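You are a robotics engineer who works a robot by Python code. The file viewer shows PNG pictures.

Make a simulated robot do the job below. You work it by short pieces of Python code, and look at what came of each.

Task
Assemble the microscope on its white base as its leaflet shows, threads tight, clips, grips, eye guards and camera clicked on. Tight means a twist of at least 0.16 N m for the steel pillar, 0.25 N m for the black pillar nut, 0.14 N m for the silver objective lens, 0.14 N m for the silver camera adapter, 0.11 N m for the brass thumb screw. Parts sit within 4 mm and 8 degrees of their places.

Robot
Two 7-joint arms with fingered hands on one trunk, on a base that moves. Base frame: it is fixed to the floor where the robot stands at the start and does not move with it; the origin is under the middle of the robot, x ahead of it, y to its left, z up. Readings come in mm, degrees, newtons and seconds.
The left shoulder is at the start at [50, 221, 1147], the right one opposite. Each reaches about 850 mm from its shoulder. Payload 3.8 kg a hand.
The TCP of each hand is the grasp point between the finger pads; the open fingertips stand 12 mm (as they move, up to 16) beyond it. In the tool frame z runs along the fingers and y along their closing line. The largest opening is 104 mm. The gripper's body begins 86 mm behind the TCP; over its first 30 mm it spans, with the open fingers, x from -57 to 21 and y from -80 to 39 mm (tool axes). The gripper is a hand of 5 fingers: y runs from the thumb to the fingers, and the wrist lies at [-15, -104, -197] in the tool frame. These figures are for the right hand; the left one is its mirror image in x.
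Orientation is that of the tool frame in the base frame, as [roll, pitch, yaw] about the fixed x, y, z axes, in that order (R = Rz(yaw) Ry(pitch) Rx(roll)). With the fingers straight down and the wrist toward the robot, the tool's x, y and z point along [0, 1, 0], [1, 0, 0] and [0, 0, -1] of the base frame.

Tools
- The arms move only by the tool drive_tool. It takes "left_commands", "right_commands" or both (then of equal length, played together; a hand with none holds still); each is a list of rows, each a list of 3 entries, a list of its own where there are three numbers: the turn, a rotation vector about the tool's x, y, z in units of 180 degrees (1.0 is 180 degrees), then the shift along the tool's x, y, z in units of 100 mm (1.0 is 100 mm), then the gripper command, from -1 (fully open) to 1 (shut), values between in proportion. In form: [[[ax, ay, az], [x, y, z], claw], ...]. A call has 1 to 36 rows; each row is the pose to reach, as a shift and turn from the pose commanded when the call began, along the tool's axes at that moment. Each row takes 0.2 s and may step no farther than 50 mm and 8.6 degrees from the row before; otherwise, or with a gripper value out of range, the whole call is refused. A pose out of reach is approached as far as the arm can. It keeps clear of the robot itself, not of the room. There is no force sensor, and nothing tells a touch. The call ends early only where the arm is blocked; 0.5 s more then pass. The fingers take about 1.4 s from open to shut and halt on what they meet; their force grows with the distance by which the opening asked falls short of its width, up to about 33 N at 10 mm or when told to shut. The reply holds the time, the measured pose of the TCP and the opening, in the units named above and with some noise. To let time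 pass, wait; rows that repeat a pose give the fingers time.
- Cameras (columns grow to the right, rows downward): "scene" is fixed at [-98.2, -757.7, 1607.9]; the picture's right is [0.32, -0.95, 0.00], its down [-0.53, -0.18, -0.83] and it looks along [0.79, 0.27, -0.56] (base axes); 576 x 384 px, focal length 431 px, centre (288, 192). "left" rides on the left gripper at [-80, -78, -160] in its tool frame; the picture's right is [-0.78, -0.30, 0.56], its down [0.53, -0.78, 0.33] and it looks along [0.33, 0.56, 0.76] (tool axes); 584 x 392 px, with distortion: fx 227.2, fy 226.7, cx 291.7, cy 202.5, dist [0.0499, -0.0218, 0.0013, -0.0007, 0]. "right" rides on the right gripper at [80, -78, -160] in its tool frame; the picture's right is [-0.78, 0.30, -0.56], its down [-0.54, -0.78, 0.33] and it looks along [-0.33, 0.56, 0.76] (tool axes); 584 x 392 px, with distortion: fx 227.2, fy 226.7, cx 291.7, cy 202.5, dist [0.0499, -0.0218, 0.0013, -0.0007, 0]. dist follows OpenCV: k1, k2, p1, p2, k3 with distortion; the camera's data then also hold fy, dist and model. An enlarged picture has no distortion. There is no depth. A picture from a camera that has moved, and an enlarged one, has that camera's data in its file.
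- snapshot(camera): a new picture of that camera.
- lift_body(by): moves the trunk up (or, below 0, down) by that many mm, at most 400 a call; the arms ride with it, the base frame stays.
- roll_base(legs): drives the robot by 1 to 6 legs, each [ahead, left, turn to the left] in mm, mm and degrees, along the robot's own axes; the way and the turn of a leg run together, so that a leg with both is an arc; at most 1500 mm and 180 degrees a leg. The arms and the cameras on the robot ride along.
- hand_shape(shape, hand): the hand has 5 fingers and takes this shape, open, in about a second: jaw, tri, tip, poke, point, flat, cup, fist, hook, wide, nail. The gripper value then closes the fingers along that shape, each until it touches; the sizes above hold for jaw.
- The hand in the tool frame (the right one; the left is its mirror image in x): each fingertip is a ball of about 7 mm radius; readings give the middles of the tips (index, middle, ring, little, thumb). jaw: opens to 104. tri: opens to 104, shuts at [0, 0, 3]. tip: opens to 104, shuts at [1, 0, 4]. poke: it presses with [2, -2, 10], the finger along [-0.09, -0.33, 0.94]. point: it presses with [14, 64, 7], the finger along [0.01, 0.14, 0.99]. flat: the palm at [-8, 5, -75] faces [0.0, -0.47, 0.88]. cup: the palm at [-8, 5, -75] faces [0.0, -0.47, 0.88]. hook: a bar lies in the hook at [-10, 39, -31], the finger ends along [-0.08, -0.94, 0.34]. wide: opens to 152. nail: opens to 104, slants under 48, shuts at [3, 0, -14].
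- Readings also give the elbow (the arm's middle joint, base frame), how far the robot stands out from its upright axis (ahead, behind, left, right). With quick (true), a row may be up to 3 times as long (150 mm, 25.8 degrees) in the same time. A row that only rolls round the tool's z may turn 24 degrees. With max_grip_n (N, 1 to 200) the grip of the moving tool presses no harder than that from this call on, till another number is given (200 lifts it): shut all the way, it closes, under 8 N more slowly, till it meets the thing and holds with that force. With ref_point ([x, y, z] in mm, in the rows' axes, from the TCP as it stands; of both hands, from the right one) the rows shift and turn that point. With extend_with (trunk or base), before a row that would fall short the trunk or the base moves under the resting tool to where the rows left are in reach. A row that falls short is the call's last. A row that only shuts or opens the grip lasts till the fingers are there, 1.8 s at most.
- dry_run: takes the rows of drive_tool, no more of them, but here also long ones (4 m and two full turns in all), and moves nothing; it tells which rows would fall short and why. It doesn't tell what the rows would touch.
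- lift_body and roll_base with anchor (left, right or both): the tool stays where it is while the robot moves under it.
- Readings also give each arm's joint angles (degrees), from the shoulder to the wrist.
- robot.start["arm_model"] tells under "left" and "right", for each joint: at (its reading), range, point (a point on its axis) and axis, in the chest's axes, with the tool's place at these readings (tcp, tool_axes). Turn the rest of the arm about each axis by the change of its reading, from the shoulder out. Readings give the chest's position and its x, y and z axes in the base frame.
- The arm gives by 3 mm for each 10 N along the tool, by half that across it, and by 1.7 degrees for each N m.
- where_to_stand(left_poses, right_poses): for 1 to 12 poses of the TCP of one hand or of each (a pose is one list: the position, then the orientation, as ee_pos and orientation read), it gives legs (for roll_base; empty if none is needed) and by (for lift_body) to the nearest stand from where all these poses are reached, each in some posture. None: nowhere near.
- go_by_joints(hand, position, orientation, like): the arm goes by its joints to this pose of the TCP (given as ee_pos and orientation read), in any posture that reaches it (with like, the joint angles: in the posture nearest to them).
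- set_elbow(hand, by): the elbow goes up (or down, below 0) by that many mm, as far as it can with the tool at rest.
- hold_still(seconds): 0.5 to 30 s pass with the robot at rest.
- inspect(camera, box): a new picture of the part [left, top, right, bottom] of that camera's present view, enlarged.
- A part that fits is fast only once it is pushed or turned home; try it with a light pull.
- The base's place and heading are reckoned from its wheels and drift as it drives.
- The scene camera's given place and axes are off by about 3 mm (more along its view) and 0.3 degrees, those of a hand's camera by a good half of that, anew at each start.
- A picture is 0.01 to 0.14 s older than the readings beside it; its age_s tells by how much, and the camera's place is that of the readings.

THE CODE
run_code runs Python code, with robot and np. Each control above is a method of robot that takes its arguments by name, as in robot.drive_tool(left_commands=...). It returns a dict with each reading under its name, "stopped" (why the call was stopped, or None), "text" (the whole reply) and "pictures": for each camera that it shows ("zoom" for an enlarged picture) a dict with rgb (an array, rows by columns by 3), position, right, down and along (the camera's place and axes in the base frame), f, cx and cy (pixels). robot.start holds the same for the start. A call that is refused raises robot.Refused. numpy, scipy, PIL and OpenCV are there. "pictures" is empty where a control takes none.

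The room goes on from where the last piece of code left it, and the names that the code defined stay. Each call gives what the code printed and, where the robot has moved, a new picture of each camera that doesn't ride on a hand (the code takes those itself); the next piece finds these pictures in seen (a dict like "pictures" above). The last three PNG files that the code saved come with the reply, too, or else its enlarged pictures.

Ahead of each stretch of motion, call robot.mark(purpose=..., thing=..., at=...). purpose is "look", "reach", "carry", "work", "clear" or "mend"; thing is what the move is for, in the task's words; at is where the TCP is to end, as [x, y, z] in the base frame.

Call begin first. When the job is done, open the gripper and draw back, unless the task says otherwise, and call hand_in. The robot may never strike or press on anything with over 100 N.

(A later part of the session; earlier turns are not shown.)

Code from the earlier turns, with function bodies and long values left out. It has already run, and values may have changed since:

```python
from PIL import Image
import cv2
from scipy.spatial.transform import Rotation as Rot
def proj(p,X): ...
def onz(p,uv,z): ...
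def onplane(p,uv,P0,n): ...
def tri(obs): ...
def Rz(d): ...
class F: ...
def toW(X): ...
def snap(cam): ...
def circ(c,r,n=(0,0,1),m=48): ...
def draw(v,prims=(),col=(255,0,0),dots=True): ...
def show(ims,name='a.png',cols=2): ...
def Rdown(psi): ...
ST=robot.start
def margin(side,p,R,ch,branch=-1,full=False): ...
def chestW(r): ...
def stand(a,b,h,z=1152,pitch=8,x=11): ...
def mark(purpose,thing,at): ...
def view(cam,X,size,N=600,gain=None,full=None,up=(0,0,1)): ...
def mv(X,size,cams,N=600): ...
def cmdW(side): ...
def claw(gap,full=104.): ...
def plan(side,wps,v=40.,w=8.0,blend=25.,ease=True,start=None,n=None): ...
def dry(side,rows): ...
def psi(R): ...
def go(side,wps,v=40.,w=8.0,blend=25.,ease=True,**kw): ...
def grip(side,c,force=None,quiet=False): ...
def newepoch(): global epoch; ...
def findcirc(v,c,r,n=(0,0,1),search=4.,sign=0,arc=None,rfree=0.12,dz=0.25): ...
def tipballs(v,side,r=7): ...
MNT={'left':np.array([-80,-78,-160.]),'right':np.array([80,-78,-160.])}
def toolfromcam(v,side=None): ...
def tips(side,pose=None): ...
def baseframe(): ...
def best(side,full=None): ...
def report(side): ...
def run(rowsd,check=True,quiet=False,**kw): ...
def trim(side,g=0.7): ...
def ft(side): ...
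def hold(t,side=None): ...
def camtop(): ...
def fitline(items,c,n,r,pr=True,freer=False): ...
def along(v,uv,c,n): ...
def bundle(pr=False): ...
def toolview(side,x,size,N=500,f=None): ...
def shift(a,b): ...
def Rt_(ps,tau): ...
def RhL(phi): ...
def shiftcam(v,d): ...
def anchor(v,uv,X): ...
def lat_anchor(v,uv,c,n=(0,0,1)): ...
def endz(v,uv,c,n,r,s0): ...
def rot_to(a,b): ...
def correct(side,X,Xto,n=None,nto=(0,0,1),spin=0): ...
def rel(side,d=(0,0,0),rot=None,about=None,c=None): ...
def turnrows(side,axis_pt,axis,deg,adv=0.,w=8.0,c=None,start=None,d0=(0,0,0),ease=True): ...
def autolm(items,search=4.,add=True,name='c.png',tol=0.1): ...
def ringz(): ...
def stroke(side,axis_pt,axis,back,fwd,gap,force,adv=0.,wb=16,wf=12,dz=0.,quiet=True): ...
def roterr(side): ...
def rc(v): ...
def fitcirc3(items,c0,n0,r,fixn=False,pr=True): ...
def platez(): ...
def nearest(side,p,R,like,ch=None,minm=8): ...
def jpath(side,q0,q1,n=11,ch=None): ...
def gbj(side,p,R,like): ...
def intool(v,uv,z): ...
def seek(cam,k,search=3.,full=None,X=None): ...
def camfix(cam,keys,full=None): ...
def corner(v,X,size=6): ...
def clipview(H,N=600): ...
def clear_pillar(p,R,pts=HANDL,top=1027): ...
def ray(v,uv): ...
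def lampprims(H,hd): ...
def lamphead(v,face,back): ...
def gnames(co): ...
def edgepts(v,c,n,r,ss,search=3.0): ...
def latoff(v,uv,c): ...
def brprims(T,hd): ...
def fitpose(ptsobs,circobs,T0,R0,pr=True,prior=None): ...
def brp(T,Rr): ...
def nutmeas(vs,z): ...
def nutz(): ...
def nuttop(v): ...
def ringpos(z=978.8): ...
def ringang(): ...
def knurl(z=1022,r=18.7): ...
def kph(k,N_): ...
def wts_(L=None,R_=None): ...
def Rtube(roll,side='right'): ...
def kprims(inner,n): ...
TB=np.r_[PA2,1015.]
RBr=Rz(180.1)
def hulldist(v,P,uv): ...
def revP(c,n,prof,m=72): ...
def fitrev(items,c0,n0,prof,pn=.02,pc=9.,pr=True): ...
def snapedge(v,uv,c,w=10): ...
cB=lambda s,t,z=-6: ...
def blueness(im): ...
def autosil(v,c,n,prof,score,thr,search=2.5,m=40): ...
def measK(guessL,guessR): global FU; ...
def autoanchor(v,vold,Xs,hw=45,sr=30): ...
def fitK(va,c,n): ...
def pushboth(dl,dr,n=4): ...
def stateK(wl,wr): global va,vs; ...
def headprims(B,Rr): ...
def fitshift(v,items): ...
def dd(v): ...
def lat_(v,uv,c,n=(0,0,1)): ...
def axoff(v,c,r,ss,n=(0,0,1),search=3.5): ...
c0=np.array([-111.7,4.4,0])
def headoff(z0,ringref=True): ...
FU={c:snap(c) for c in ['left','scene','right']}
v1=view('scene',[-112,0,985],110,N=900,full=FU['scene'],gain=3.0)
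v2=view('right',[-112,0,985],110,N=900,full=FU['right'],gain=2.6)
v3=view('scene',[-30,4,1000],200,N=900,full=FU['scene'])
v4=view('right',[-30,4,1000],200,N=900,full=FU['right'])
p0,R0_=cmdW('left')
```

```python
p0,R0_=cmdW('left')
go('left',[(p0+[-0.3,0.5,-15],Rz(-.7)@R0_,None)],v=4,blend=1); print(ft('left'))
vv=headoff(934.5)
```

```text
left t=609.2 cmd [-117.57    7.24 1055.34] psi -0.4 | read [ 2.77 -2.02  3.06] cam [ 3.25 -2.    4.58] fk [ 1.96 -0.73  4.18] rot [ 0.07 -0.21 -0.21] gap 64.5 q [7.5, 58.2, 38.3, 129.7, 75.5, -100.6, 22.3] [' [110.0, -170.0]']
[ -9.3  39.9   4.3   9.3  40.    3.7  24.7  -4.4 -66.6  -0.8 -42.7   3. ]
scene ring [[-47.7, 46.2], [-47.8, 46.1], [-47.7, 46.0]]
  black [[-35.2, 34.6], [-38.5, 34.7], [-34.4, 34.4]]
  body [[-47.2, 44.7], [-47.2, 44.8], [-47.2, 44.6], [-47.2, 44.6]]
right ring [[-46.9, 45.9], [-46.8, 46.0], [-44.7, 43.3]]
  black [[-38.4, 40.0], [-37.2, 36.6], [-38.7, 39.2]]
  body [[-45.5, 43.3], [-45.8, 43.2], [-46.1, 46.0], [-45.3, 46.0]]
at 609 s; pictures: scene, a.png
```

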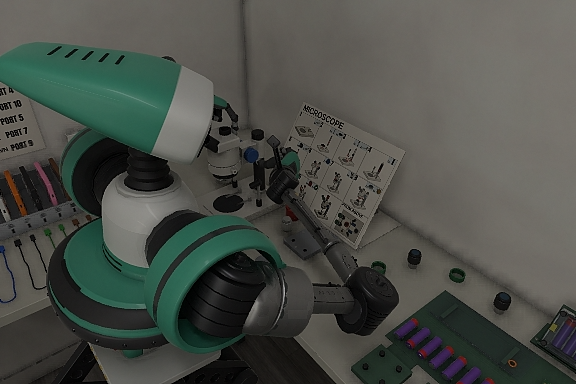

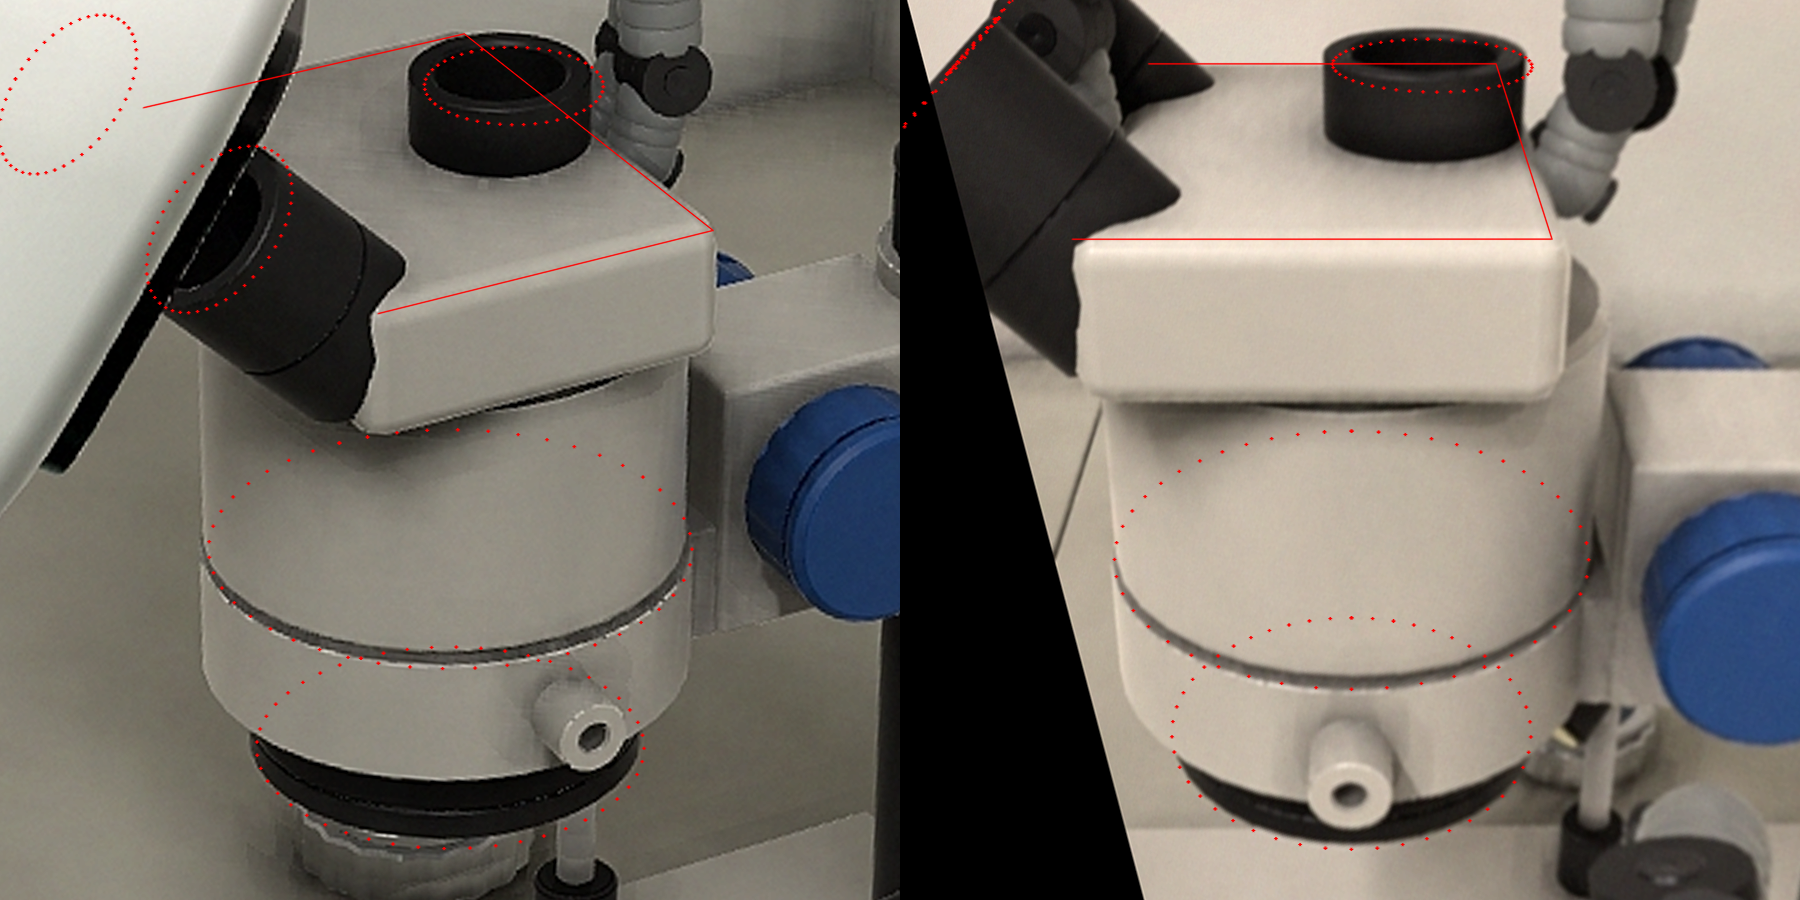

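```python
def Rside(side,h,beta=0):
    """tool z heading h, hand body beta deg above the horizontal; handshake"""
    return Rt_(h-90,-(90-beta)) if side=='right' else Rt_(h+90,(90-beta))
print(Rside('right',30).round(2),Rside('left',30).round(2),sep='\n')
LZ=np.array([-111.7,4.4,924.])
import time
t0=time.time()
print('screw roll',[(r_,int(margin('right',np.array([-112,-70,967.]),Rt_(0,-90)@Rz(r_),chestW(ST)))) for r_ in range(-90,200,15)],time.time()-t0)
for st in [(-497.7,-363,0.9,1152),(-497.7,-363,0.9,1050),(-497.7,-363,20,1152),(-497.7,-363,35,1152),(-620,-363,0,1152),(-620,-363,20,1152),(-620,-363,35,1152),(-700,-363,20,1152)]:
    ch=stand(*st); print(st)
    for s in('right','left'): print('  ',s,[(h,int(margin(s,LZ,Rside(s,h,5),ch))) for h in range(-60,91,15)])
```

```text
[[ 0.    0.5   0.87]
 [ 0.   -0.87  0.5 ]
 [ 1.    0.   -0.  ]]
[[-0.   -0.5   0.87]
 [-0.    0.87  0.5 ]
 [-1.    0.   -0.  ]]
screw roll [(-90, 14), (-75, 15), (-60, 14), (-45, 14), (-30, 17), (-15, 20), (0, 22), (15, 24), (30, 26), (45, 27), (60, 28), (75, 26), (90, 16), (105, 19), (120, 18), (135, 15), (150, 15), (165, 15), (180, 14), (195, 14)] 0.04569292068481445
(-497.7, -363, 0.9, 1152)
   right [(-60, -99), (-45, -99), (-30, -99), (-15, -99), (0, -99), (15, -99), (30, -99), (45, -12), (60, -1), (75, 5), (90, 11)]
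   left [(-60, 26), (-45, 16), (-30, 8), (-15, 3), (0, 3), (15, 3), (30, 1), (45, -6), (60, -4), (75, -5), (90, -6)]
(-497.7, -363, 0.9, 1050)
   right [(-60, -99), (-45, -99), (-30, -99), (-15, -99), (0, -99), (15, -99), (30, -28), (45, -12), (60, 0), (75, 4), (90, 11)]
   left [(-60, 15), (-45, 4), (-30, -4), (-15, -99), (0, -99), (15, -99), (30, -5), (45, -7), (60, -7), (75, -7), (90, -10)]
(-497.7, -363, 20, 1152)
   right [(-60, -99), (-45, -99), (-30, -99), (-15, -99), (0, -99), (15, -99), (30, -10), (45, 2), (60, 10), (75, 17), (90, 21)]
   left [(-60, 35), (-45, 24), (-30, 16), (-15, 12), (0, 12), (15, 3), (30, 1), (45, 0), (60, -1), (75, -3), (90, -6)]
(-497.7, -363, 35, 1152)
   right [(-60, -99), (-45, -99), (-30, -99), (-15, -99), (0, -99), (15, -8), (30, -1), (45, 2), (60, 9), (75, 19), (90, 20)]
   left [(-60, 32), (-45, 34), (-30, 25), (-15, 20), (0, 18), (15, 8), (30, 3), (45, 2), (60, 1), (75, -4), (90, -11)]
(-620, -363, 0, 1152)
   right [(-60, -99), (-45, -99), (-30, -99), (-15, -99), (0, -99), (15, -99), (30, -99), (45, -20), (60, -3), (75, 5), (90, 10)]
   left [(-60, 42), (-45, 30), (-30, 22), (-15, 18), (0, 19), (15, 6), (30, 1), (45, -1), (60, -2), (75, 0), (90, 4)]
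(-620, -363, 20, 1152)
   right [(-60, -99), (-45, -99), (-30, -99), (-15, -99), (0, -99), (15, -99), (30, -9), (45, 7), (60, 16), (75, 23), (90, 26)]
   left [(-60, 38), (-45, 43), (-30, 27), (-15, 21), (0, 22), (15, 11), (30, 6), (45, 3), (60, 1), (75, -99), (90, -99)]
(-620, -363, 35, 1152)
   right [(-60, -99), (-45, -99), (-30, -99), (-15, -99), (0, -99), (15, -8), (30, 8), (45, 15), (60, 22), (75, 23), (90, 25)]
   left [(-60, 34), (-45, 50), (-30, 31), (-15, 23), (0, 23), (15, 19), (30, 12), (45, 6), (60, -99), (75, -99), (90, -99)]
(-700, -363, 20, 1152)
   right [(-60, -99), (-45, -99), (-30, -99), (-15, -99), (0, -99), (15, -99), (30, -99), (45, 7), (60, 16), (75, 24), (90, 32)]
   left [(-60, 37), (-45, 51), (-30, 30), (-15, 24), (0, 22), (15, 21), (30, 15), (45, 11), (60, -99), (75, -99), (90, -99)]
at 609 s; pictures: none, as the robot has not moved
```

```python
p0,R0_=cmdW('left'); p1=p0+[0,-1.3,1.5]
mark('clear','head',p1+[0,0,55])
rows=[(p1,R0_,1.0),(p1,R0_,1.0),(p1+[0,0,1],R0_,claw(82))]
run({'left':rows}); print(ft('left'))
rows=plan('left',[(p1+[-2,-1,55],None,None)],v=20)
run({'left':rows})
vv=headoff(934.5)
```

```text
left t=610.3 cmd [-117.57    5.94 1057.84] psi -0.4 | read [ 2.8  -1.3   0.06] cam [ 2.09 -0.96 -0.17] fk [ 1.76 -0.72  0.52] rot [ 0.07  0.   -0.17] gap 71.9 q [7.5, 58.3, 38.0, 129.9, 75.5, -100.6, 22.7] [' [110.0, -160.0]']
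[ -9.   43.1   3.5   9.5  43.    3.2  24.7  -4.4 -66.6   0.4 -46.    3.1]
left t=612.0 cmd [-119.57    4.94 1111.84] psi -0.4 | read [ 2.72 -1.69 -1.44] cam [ 3.25 -2.   -1.92] fk [ 2.04 -1.47 -1.1 ] rot [ 0.07  0.08 -0.26] gap 81.5 q [14.0, 68.3, 36.9, 125.7, 84.0, -101.3, 26.9] [' [100.0, -160.0]']
scene ring [[-47.3, 44.8], [-47.2, 46.7], [-47.3, 46.6]]
  black [[-40.2, 35.2], [-39.7, 35.7], [-34.4, 34.4]]
  body [[-46.6, 45.3], [-46.6, 45.3], [-46.6, 45.3], [-46.6, 45.4]]
right ring [[-46.7, 48.0], [-43.3, 46.3], [-45.0, 43.8]]
  black [[-35.8, 39.6], [-37.0, 37.3], [-39.4, 40.4]]
  body [[-45.5, 44.1], [-45.8, 43.7], [-47.0, 46.4], [-45.0, 46.5]]
at 612 s; pictures: scene, a.png
```

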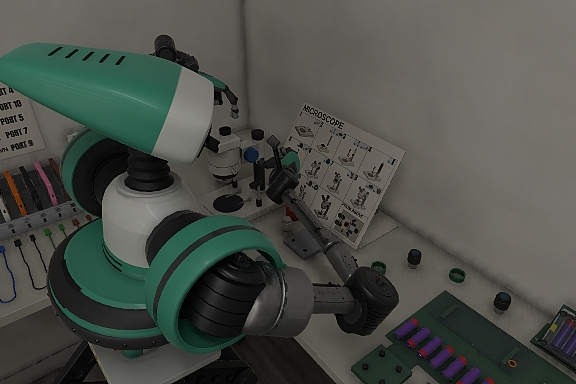

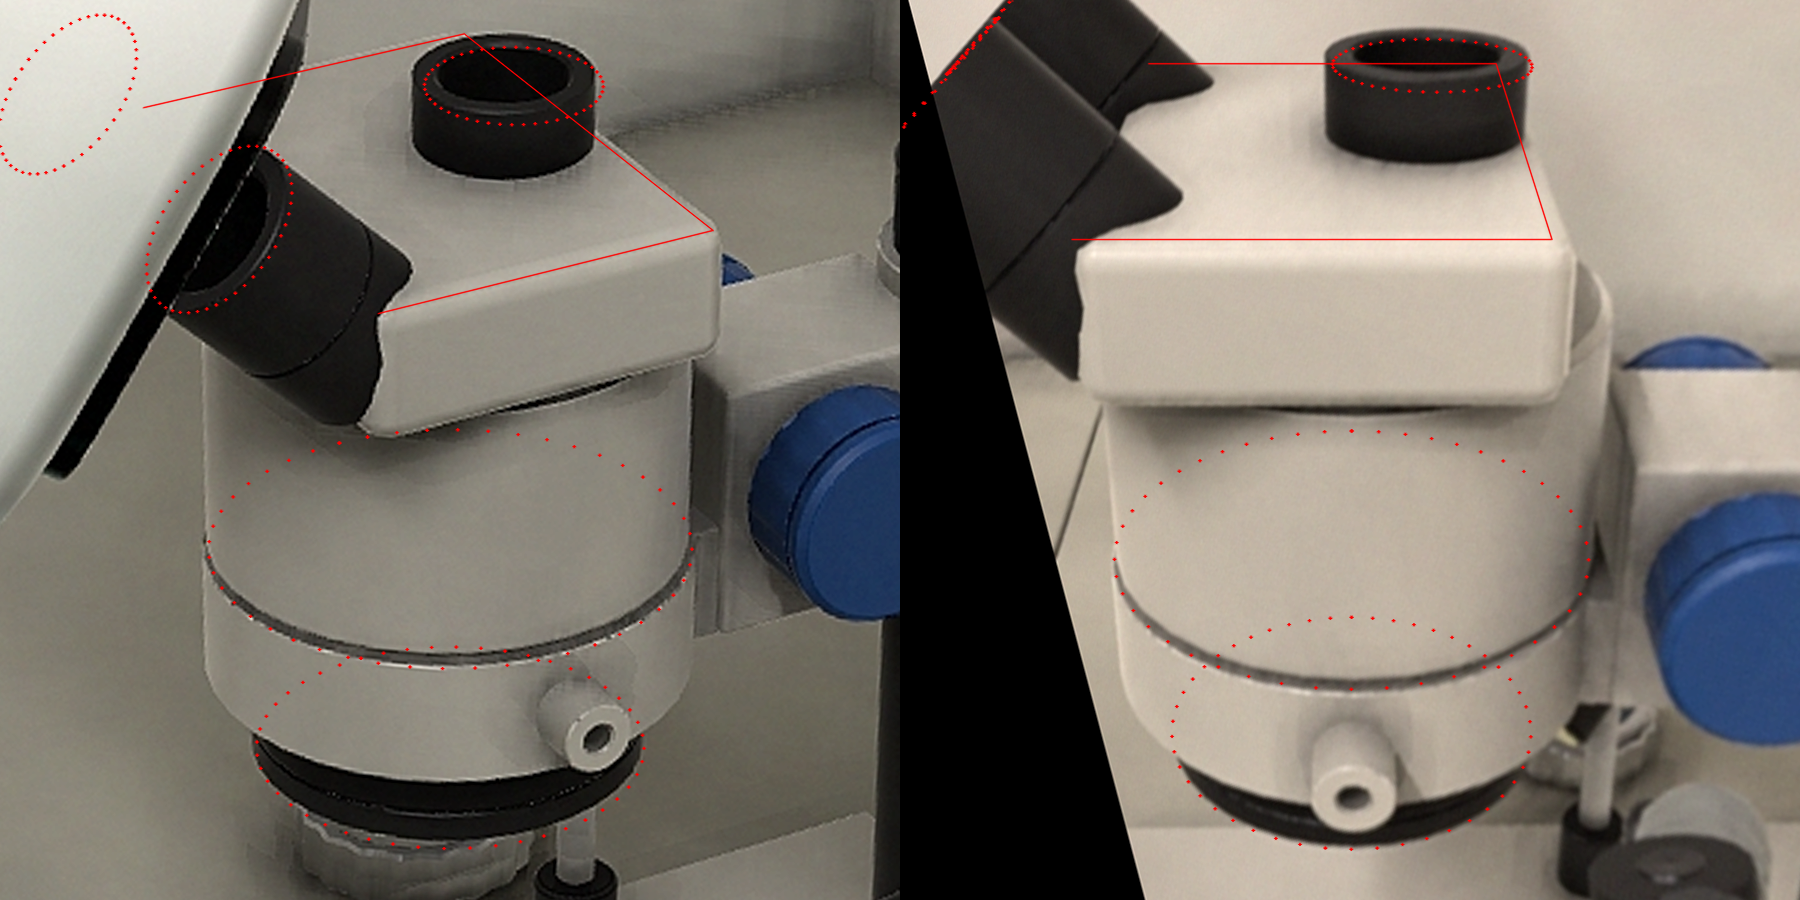

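```python
FU={c:snap(c) for c in ['left','scene','right']}
vb=mv([-111,-53,967],50,['scene','right','left'],N=600)
vt=mv([37.3,-244.5,822],70,['scene','right','left'],N=600)
show(vb+vt,'a.png',cols=3)
vh=view('left',[-135,4,1065],190,N=900,full=FU['left'])
z8=robot.inspect(camera='right',box=[470,70,584,260])['pictures']['zoom']['rgb']
show([draw(vh,headprims(c0+[0,1,935],Rz(181))),cv2.resize(np.clip(z8*1.8,0,255).astype(np.uint8),None,fx=900/z8.shape[0],fy=900/z8.shape[0])],'b.png')
```

```text
at 612 s; pictures: a.png
```

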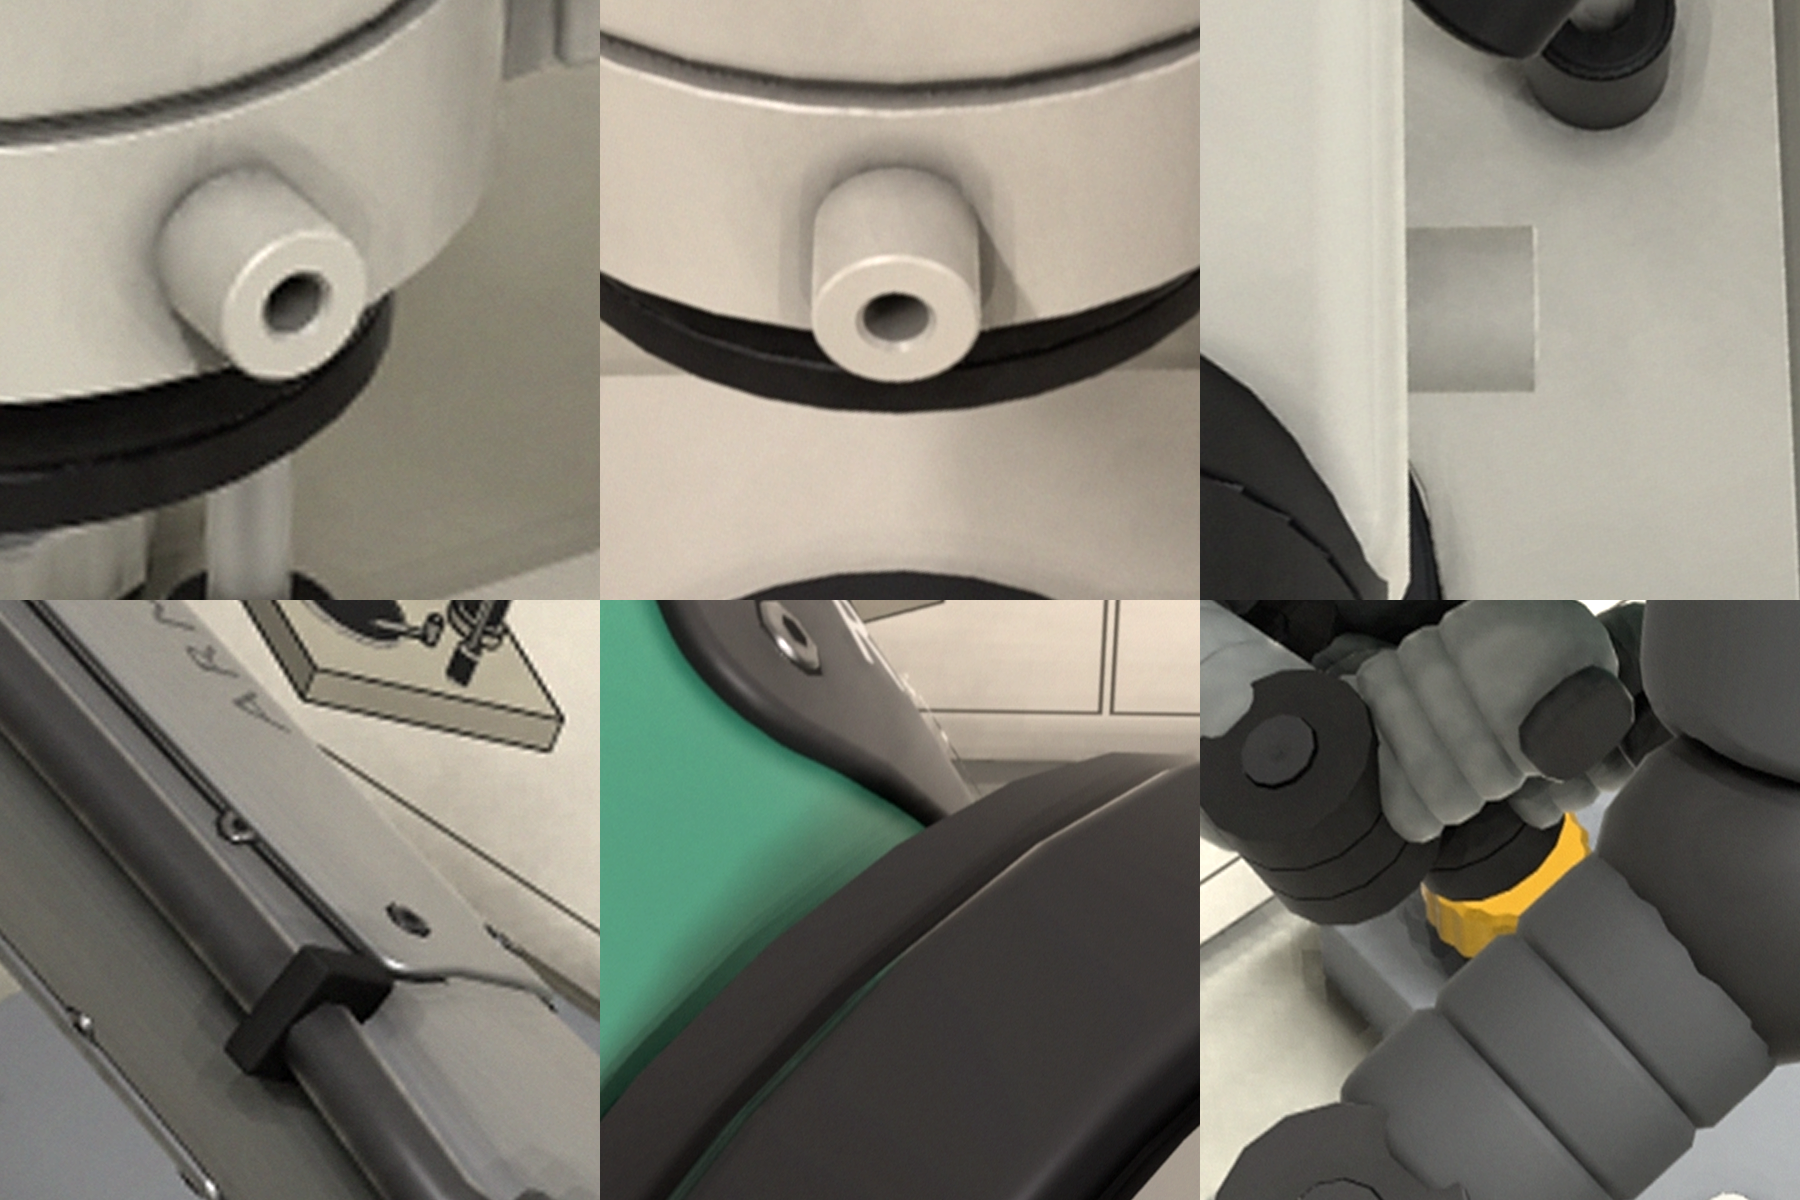

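```python
X,rs=tri([(vb[0],(296,304)),(vb[1],(296,319)),(vb[2],(336,309))]); print(X,rs)
print(onz(vb[2],(335,228),967),onz(vb[2],(335,391),967),onz(vb[2],(208,228),967))
print(onplane(vb[0],(296,304),[0,-53.3,0],[0,1,0]),onplane(vb[1],(296,319),[0,-53.3,0],[0,1,0]))
print(onz(vt[2],(303,255),831))
show([draw(vh,headprims(c0+[0,1,935],Rz(181)))],'b.png'); Image.fromarray(np.clip(z8*1.8,0,255).astype(np.uint8)).save('c.png'); print(z8.shape)
SCW=np.array([37.3,-244.5,826.])
for ps in(-30,0,30,60,90):
    print(ps,[(t,int(margin('right',SCW,Rt_(ps,t),chestW(ST)))) for t in(-10,0,10)], (SCW+Rdown(ps)@MNT['right']).round())
import os; print(os.listdir('.'))
```

```text
[-111.99  -55.69  967.88] [0.89 0.78 0.29]
[-104.79  -56.    967.  ] [-118.83  -55.81  967.  ] [-104.67  -45.37  967.  ]
[-111.55  -53.3   966.93] [-111.34  -53.3   965.14]
[  37.3  -244.95  831.  ]
(391, 584, 3)
-30 [(-10, 22), (0, 15), (10, 6)] [  10. -136.  986.]
0 [(-10, 33), (0, 27), (10, 20)] [ -41. -164.  986.]
30 [(-10, 33), (0, 33), (10, 30)] [ -70. -214.  986.]
60 [(-10, 33), (0, 33), (10, 33)] [ -71. -272.  986.]
90 [(-10, 24), (0, 31), (10, 33)] [ -43. -322.  986.]
['now.json', '.link', '.new', 'a.png', '.mark', 'c.png', '.shown', 'printed.txt', 'pics', 'b.png']
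at 612 s; pictures: b.png, c.png
```

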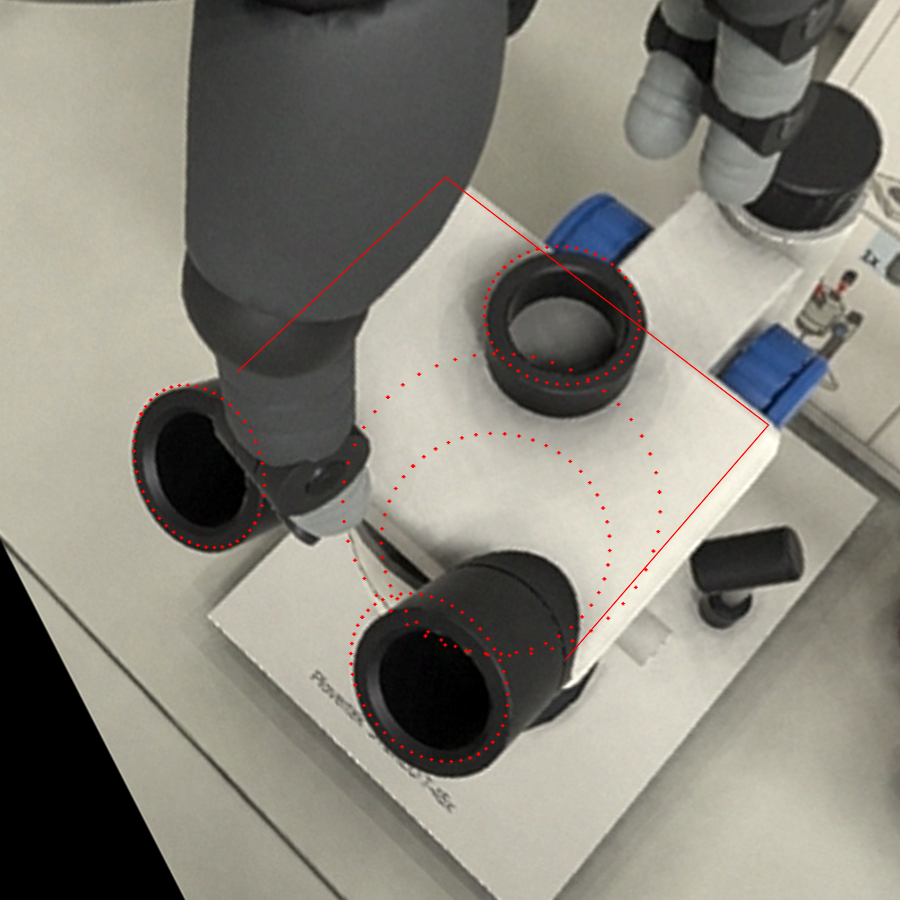

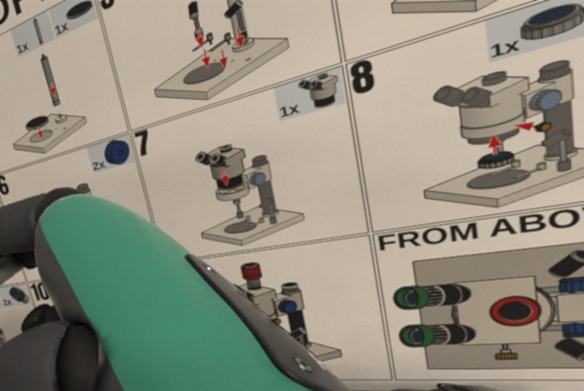

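```python
HOLE=np.array([-111.7,-54.5,967.2]); SCW=np.array([37.3,-244.7,830.])
mark('reach','brass thumb screw',SCW)
rows=plan('right',[([10,-230,930],Rt_(70,-15),claw(38)),(SCW+[0,0,50],Rdown(95),claw(36)),(SCW+[0,0,22],Rdown(95),claw(36))],v=[35,30,15],w=8,blend=30)
print(len(rows),dry('right',rows))
run({'right':rows})
FU={c:snap(c) for c in ['left','scene','right']}
vt=mv([37.3,-244.5,835],90,['scene','right','left'],N=600)
show([draw(v,[circ([37.3,-244.7,831],10,[0,0,1]),circ([37.3,-244.7,822],10,[0,0,1])]) for v in vt],'a.png',cols=3); print(ft('right'))
```

```text
18 every row is in reach
right fingertips at the last pose, as now bent (base frame): [[878.0, -485.0, 848.0], [894.0, -494.0, 848.0], [888.0, -537.0, 907.0], [897.0, -544.0, 914.0], [853.0, -549.0, 849.0]]
right t=616.0 cmd [  37.3 -244.7  852. ] psi 95.0 | read [ 0.18  0.04 -1.2 ] cam [1.14 0.29 1.73] fk [0.78 0.28 1.51] rot [ 0.    0.01 -0.07] gap 36.3 q [109.1, -0.3, -131.1, 60.1, -16.3, 42.3, 108.4] [' [30.0, -30.0]']
[  8.9  24.9   4.   -8.6  25.    4.6 -24.4  -7.5 -55.2   0.1 -25.5   2.9]
at 616 s; pictures: scene, a.png
```

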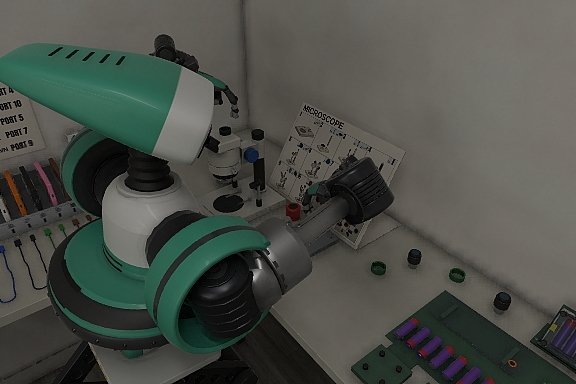

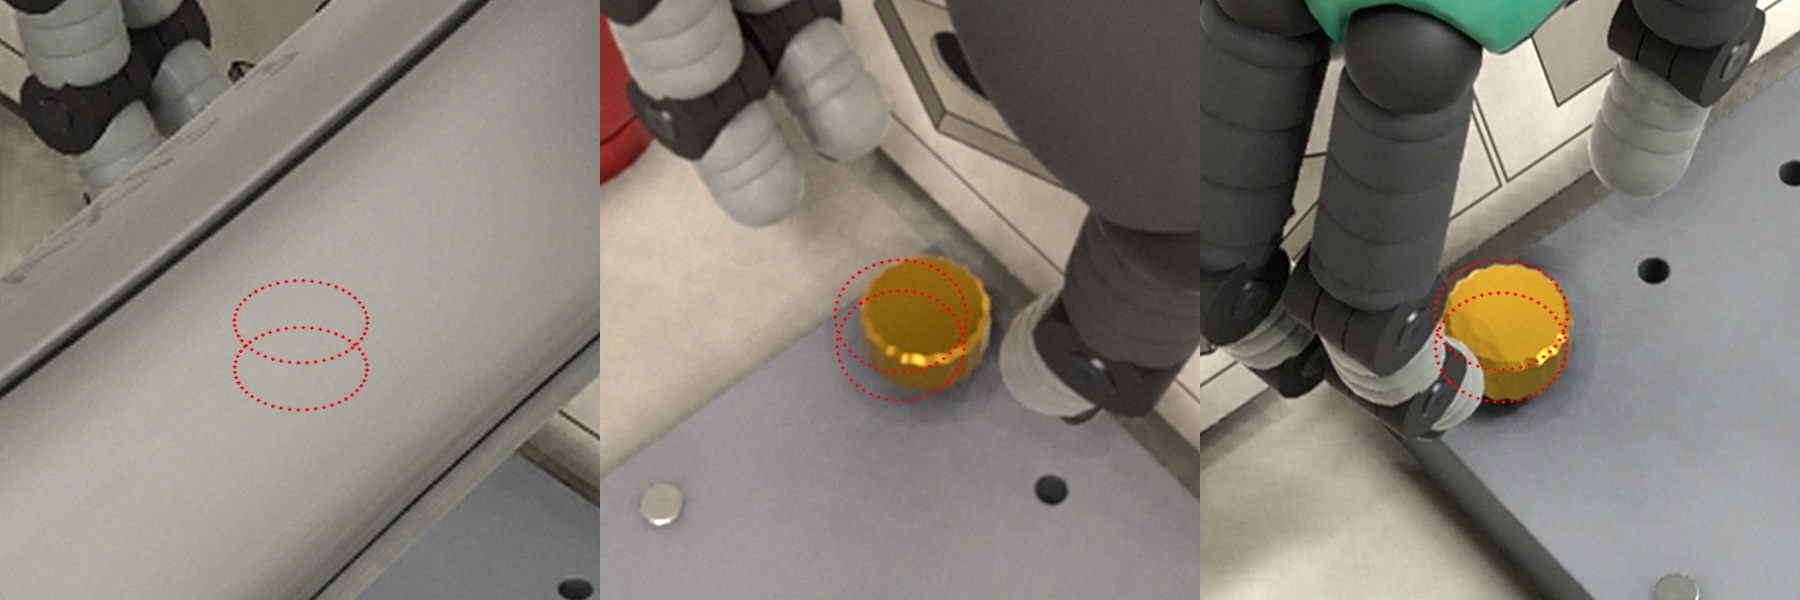

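```python
p,R=best('right'); T=[p+R@np.array(x) for x in ST['right_fingertips']]
for v in vt[1:]: print(v['cam'],[proj(v,T[i]).round() for i in(0,1,4)])
for z in (829,831,833): print(z,onz(vt[1],(326,311),z),onz(vt[2],(308,316),z))
print(tri([(vt[1],(326,311)),(vt[2],(308,316))]), toolfromcam(vt[1])[0],p)
def ball(v,X,r=7.3):
    d=X-v['position']; return circ(X,r,d/np.linalg.norm(d))
show([draw(v,[ball(v,T[i]) for i in(0,1,4)]) for v in vt[1:]],'a.png')
```

```text
right [array([141., 181.]), array([228., 117.]), array([438., 353.])]
left [array([217., 380.]), array([133., 311.]), array([419., 142.])]
829 [  41.49 -245.74  829.  ] [  37.4  -246.15  829.  ]
831 [  40.67 -246.65  831.  ] [  36.37 -245.3   831.  ]
833 [  39.86 -247.56  833.  ] [  35.34 -244.44  833.  ]
(array([  39.49, -246.29,  829.  ]), array([1.87, 1.87])) [  38.44 -244.41  853.73] [  38.03 -244.52  852.9 ]
at 616 s; pictures: a.png
```

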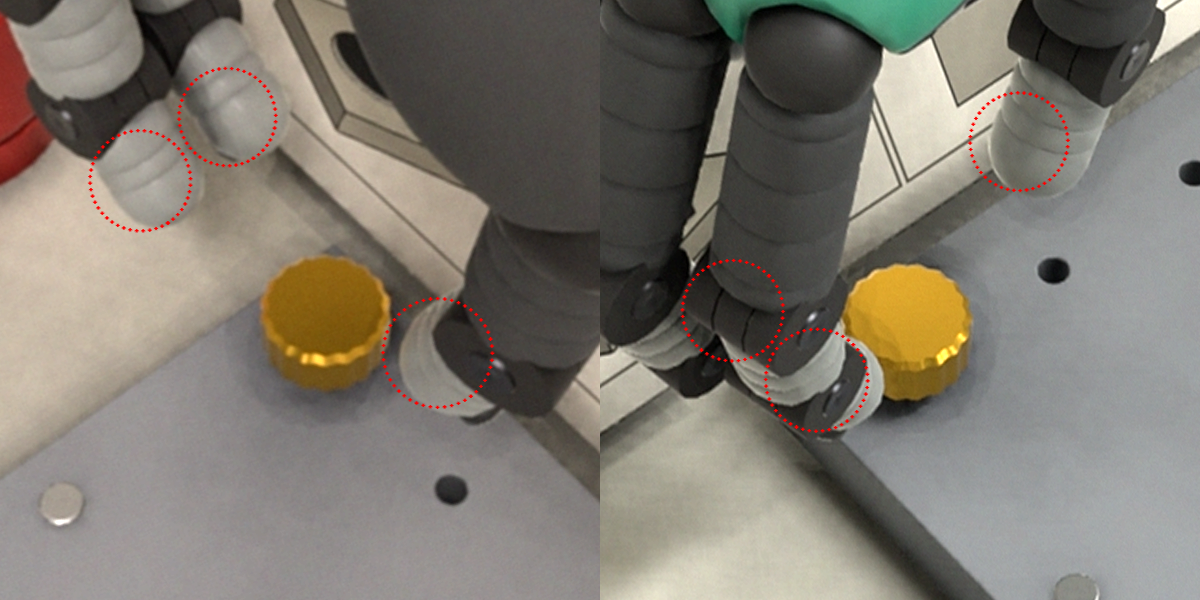

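```python
X,rs=tri([(vt[1],(311,312)),(vt[2],(291,311))]); print(X,rs,[onz(vt[1],(311,312),830),onz(vt[2],(291,311),830)])
```

```text
[  39.48 -244.57  829.42] [0.04 0.04] [array([  39.2 , -244.86,  830.  ]), array([  39.23, -244.33,  830.  ])]
at 616 s; pictures: none, as the robot has not moved
```

```python
p0,R0_=cmdW('right'); p1=p0+[1.4,-.1,-24]
rows=plan('right',[(p1,None,claw(32))],v=10); rows+=[(p1,R0_,1.0)]
run({'right':rows},max_grip_n=12); hold(.5); print(ft('right'))
FU={c:snap(c) for c in ['left','right']}
vt=mv([38,-244.5,828],70,['right','left'],N=700); show(vt,'a.png')
```

```text
right t=618.4 cmd [  38.7 -244.8  828. ] psi 95.0 | read [0.75 0.24 1.  ] cam [0.49 1.68 1.21] fk [0.32 0.81 0.5 ] rot [ 0.01  0.07 -0.06] gap 11.8 q [102.8, 0.9, -125.5, 57.2, -25.8, 42.9, 110.9] [' [30.0, -20.0]']
[  8.9  11.9   3.   -8.4  13.1   4.1 -24.6  -6.4 -60.8   0.  -13.5   2.2]
at 619 s; pictures: scene, a.png
```

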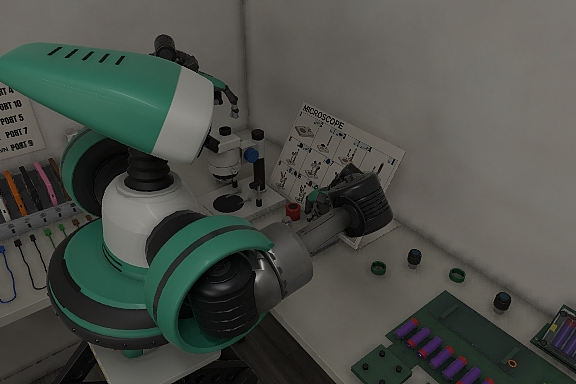

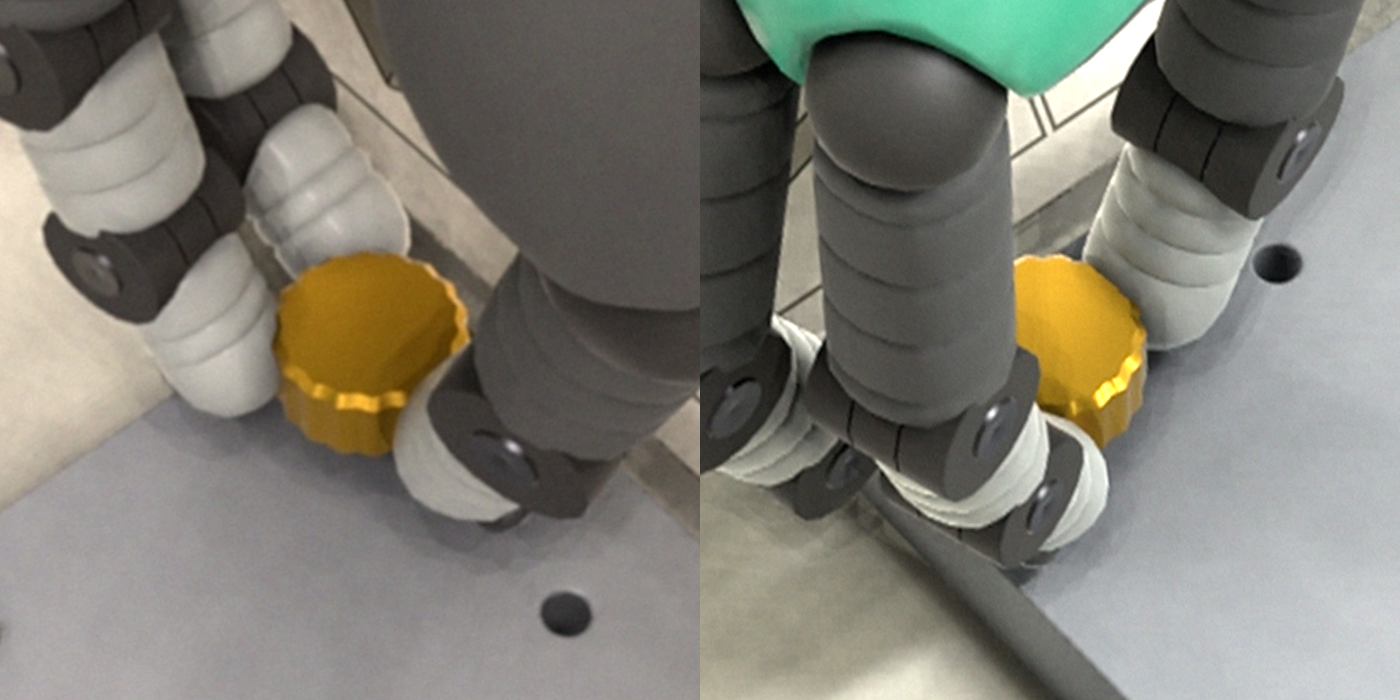

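```python
mark('carry','brass thumb screw',HOLE+[0,-22,0])
p0,R0_=cmdW('right')
go('right',[(p0+[0,0,32],None,None)],v=9); print(ft('right'))
FU={c:snap(c) for c in ['left','right','scene']}
vt=mv([39,-244.5,850],70,['right','left','scene'],N=600); show(vt,'a.png',cols=3)
```

```text
right t=620.4 cmd [  38.7 -244.8  860. ] psi 95.0 | read [ 0.03  0.97 -0.5 ] cam [1.32 2.03 0.07] fk [-0.13  1.61 -0.95] rot [ 0.08  0.07 -0.12] gap 10.9 q [105.7, 2.5, -123.1, 59.8, -28.3, 44.6, 114.3] [' [40.0, -30.0]']
[  8.7  11.1   4.3  -8.7  13.3   4.  -25.   -4.2 -65.1   0.  -13.5   2.2]
at 620 s; pictures: scene, a.png
```

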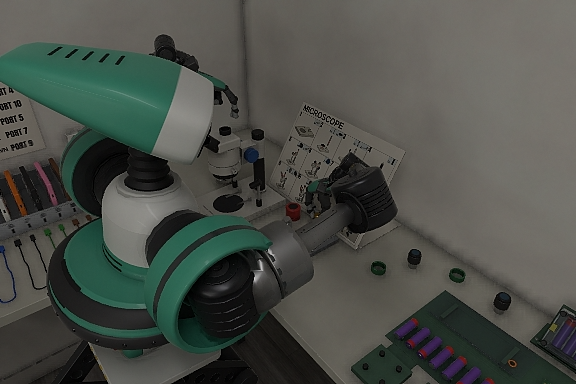

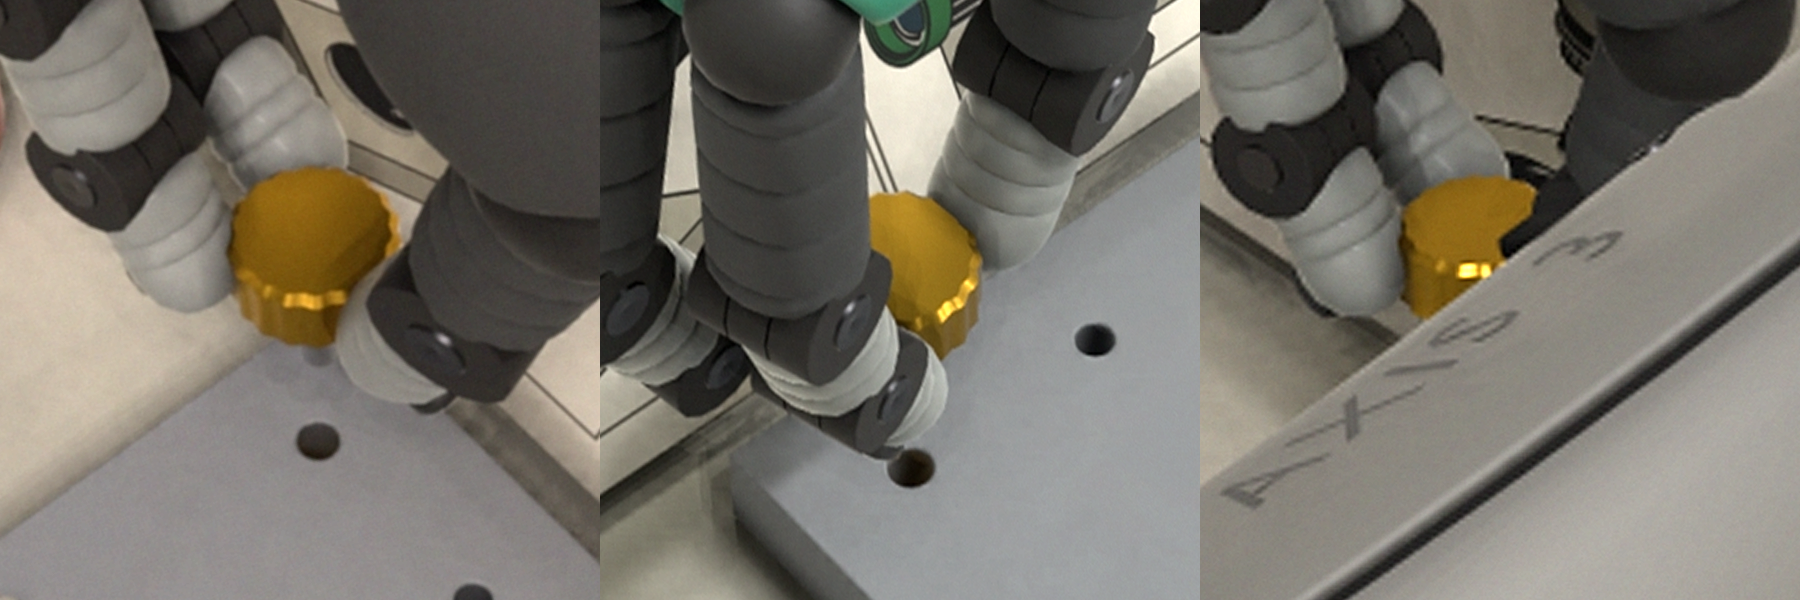

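```python
Rs0=Rt_(0,-90)@Rz(-35); ps0=HOLE+[0,-35,0]
p0,R0_=cmdW('right')
rows=plan('right',[(p0+[-15,5,40],Rot.from_rotvec(.12*Rot.from_matrix(Rs0@R0_.T).as_rotvec()).as_matrix()@R0_,None),(ps0+[0,-35,0],Rs0,None),(ps0,Rs0,None)],v=[30,30,14],w=8,blend=25)
print(len(rows),dry('right',rows))
print(dry('right',rows+[(ps0,Rs0@Rz(r_),1.) for r_ in range(15,181,15)]))
for p,R,c in rows[::2]: print(p.round(),(p+R@[-15,-104,-197]).round(),(p+R@MNT['right']).round())
```

```text
18 every row is in reach
right fingertips at the last pose, as now bent (base frame): [[838.0, -306.0, 981.0], [847.0, -313.0, 967.0], [805.0, -368.0, 944.0], [806.0, -375.0, 933.0], [823.0, -299.0, 959.0]]
right hand would fall short: row 27, 28, 29, 30 (row 27: joint 7 at its end (1 is at the shoulder); short by 1.0 mm and 9.0 degrees; another posture of the arm reaches the last pose; with extend_with the robot looks for a place from which the rows are in reach)
right fingertips at the last pose, as now bent (base frame): [[830.0, -301.0, 953.0], [820.0, -295.0, 967.0], [786.0, -356.0, 990.0], [779.0, -357.0, 1001.0], [842.0, -311.0, 975.0]]
[  36. -244.  868.] [  62. -353. 1061.] [ -36. -332. 1026.]
[  16. -233.  902.] [  48. -380. 1067.] [ -49. -344. 1049.]
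[  -5. -216.  914.] [  24. -396. 1042.] [ -68. -347. 1044.]
[ -27. -196.  925.] [  -8. -402. 1010.] [ -93. -345. 1034.]
[ -49. -177.  936.] [ -49. -397.  976.] [-122. -337. 1021.]
[ -72. -158.  947.] [ -95. -380.  943.] [-155. -324. 1008.]
[ -94. -139.  958.] [-146. -352.  914.] [-191. -304.  996.]
[-110. -119.  966.] [-186. -316.  894.] [-220. -279.  987.]
[-112.  -94.  967.] [-188. -291.  895.] [-221. -254.  988.]
at 620 s; pictures: scene
```

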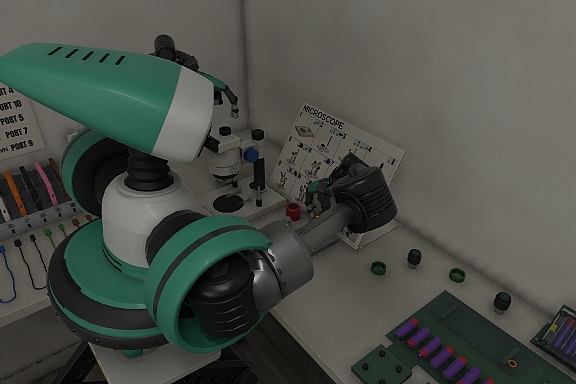

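```python
Rs0=Rt_(0,-90)@Rz(-52)
rows=plan('right',[(p0+[-15,5,40],Rot.from_rotvec(.12*Rot.from_matrix(Rs0@R0_.T).as_rotvec()).as_matrix()@R0_,None),(ps0+[0,-35,0],Rs0,None),(ps0,Rs0,None)],v=[30,30,14],w=8,blend=25)
run({'right':rows}); print(ft('right'),toW(ST['right_elbow']))
FU={c:snap(c) for c in ['left','right','scene']}
vb=mv(HOLE+[0,-15,0],70,['right','left','scene'],N=600); show(vb,'a.png',cols=3)
```

```text
right t=624.3 cmd [-111.7  -89.5  967.2] psi 0.0 | read [-0.26 -0.42  1.1 ] cam [ 0.6  -1.25  1.65] fk [-0.73  0.48 -0.24] rot [-0.1   0.19 -0.12] gap 9.8 q [22.6, -0.3, -54.9, 87.1, -7.3, 23.8, 66.3] [' [50.0, -260.0]']
[  8.6  12.3   4.   -8.7  13.3   4.  -25.   -4.2 -65.1   0.  -13.5   2.2] [-352.93 -558.56  872.2 ]
at 624 s; pictures: scene, a.png
```

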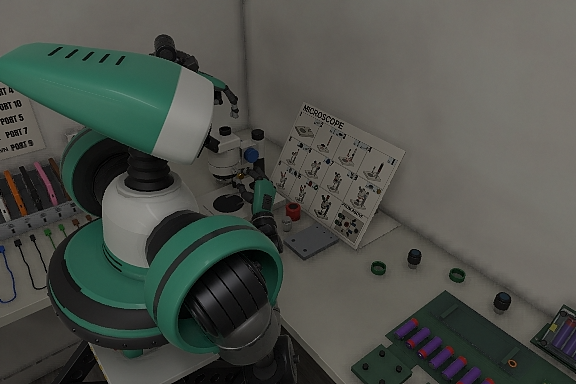

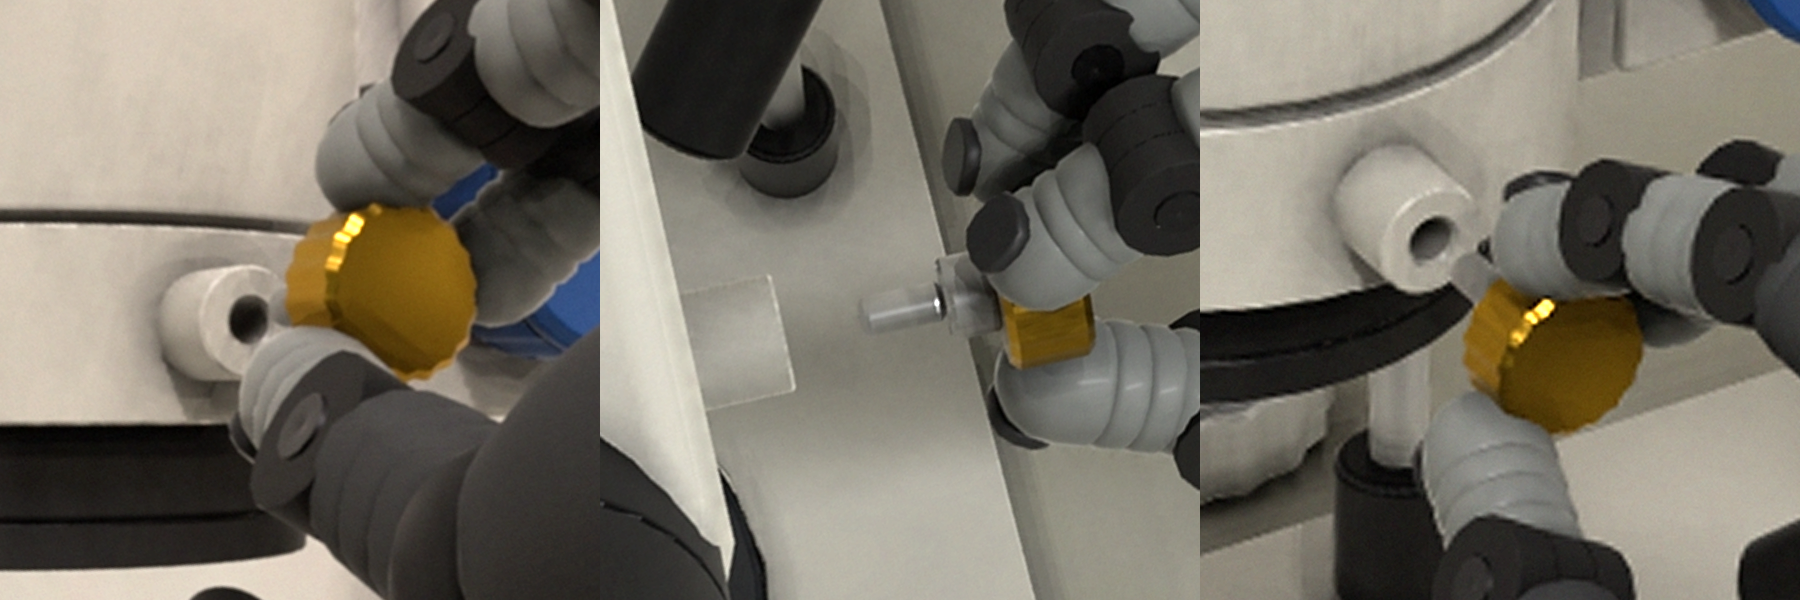

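```python
vb=mv(HOLE+[0,-15,0],50,['right','left','scene'],N=900); show(vb[:2],'a.png'); show(vb[2:],'b.png')
```

```text
at 624 s; pictures: a.png, b.png
```

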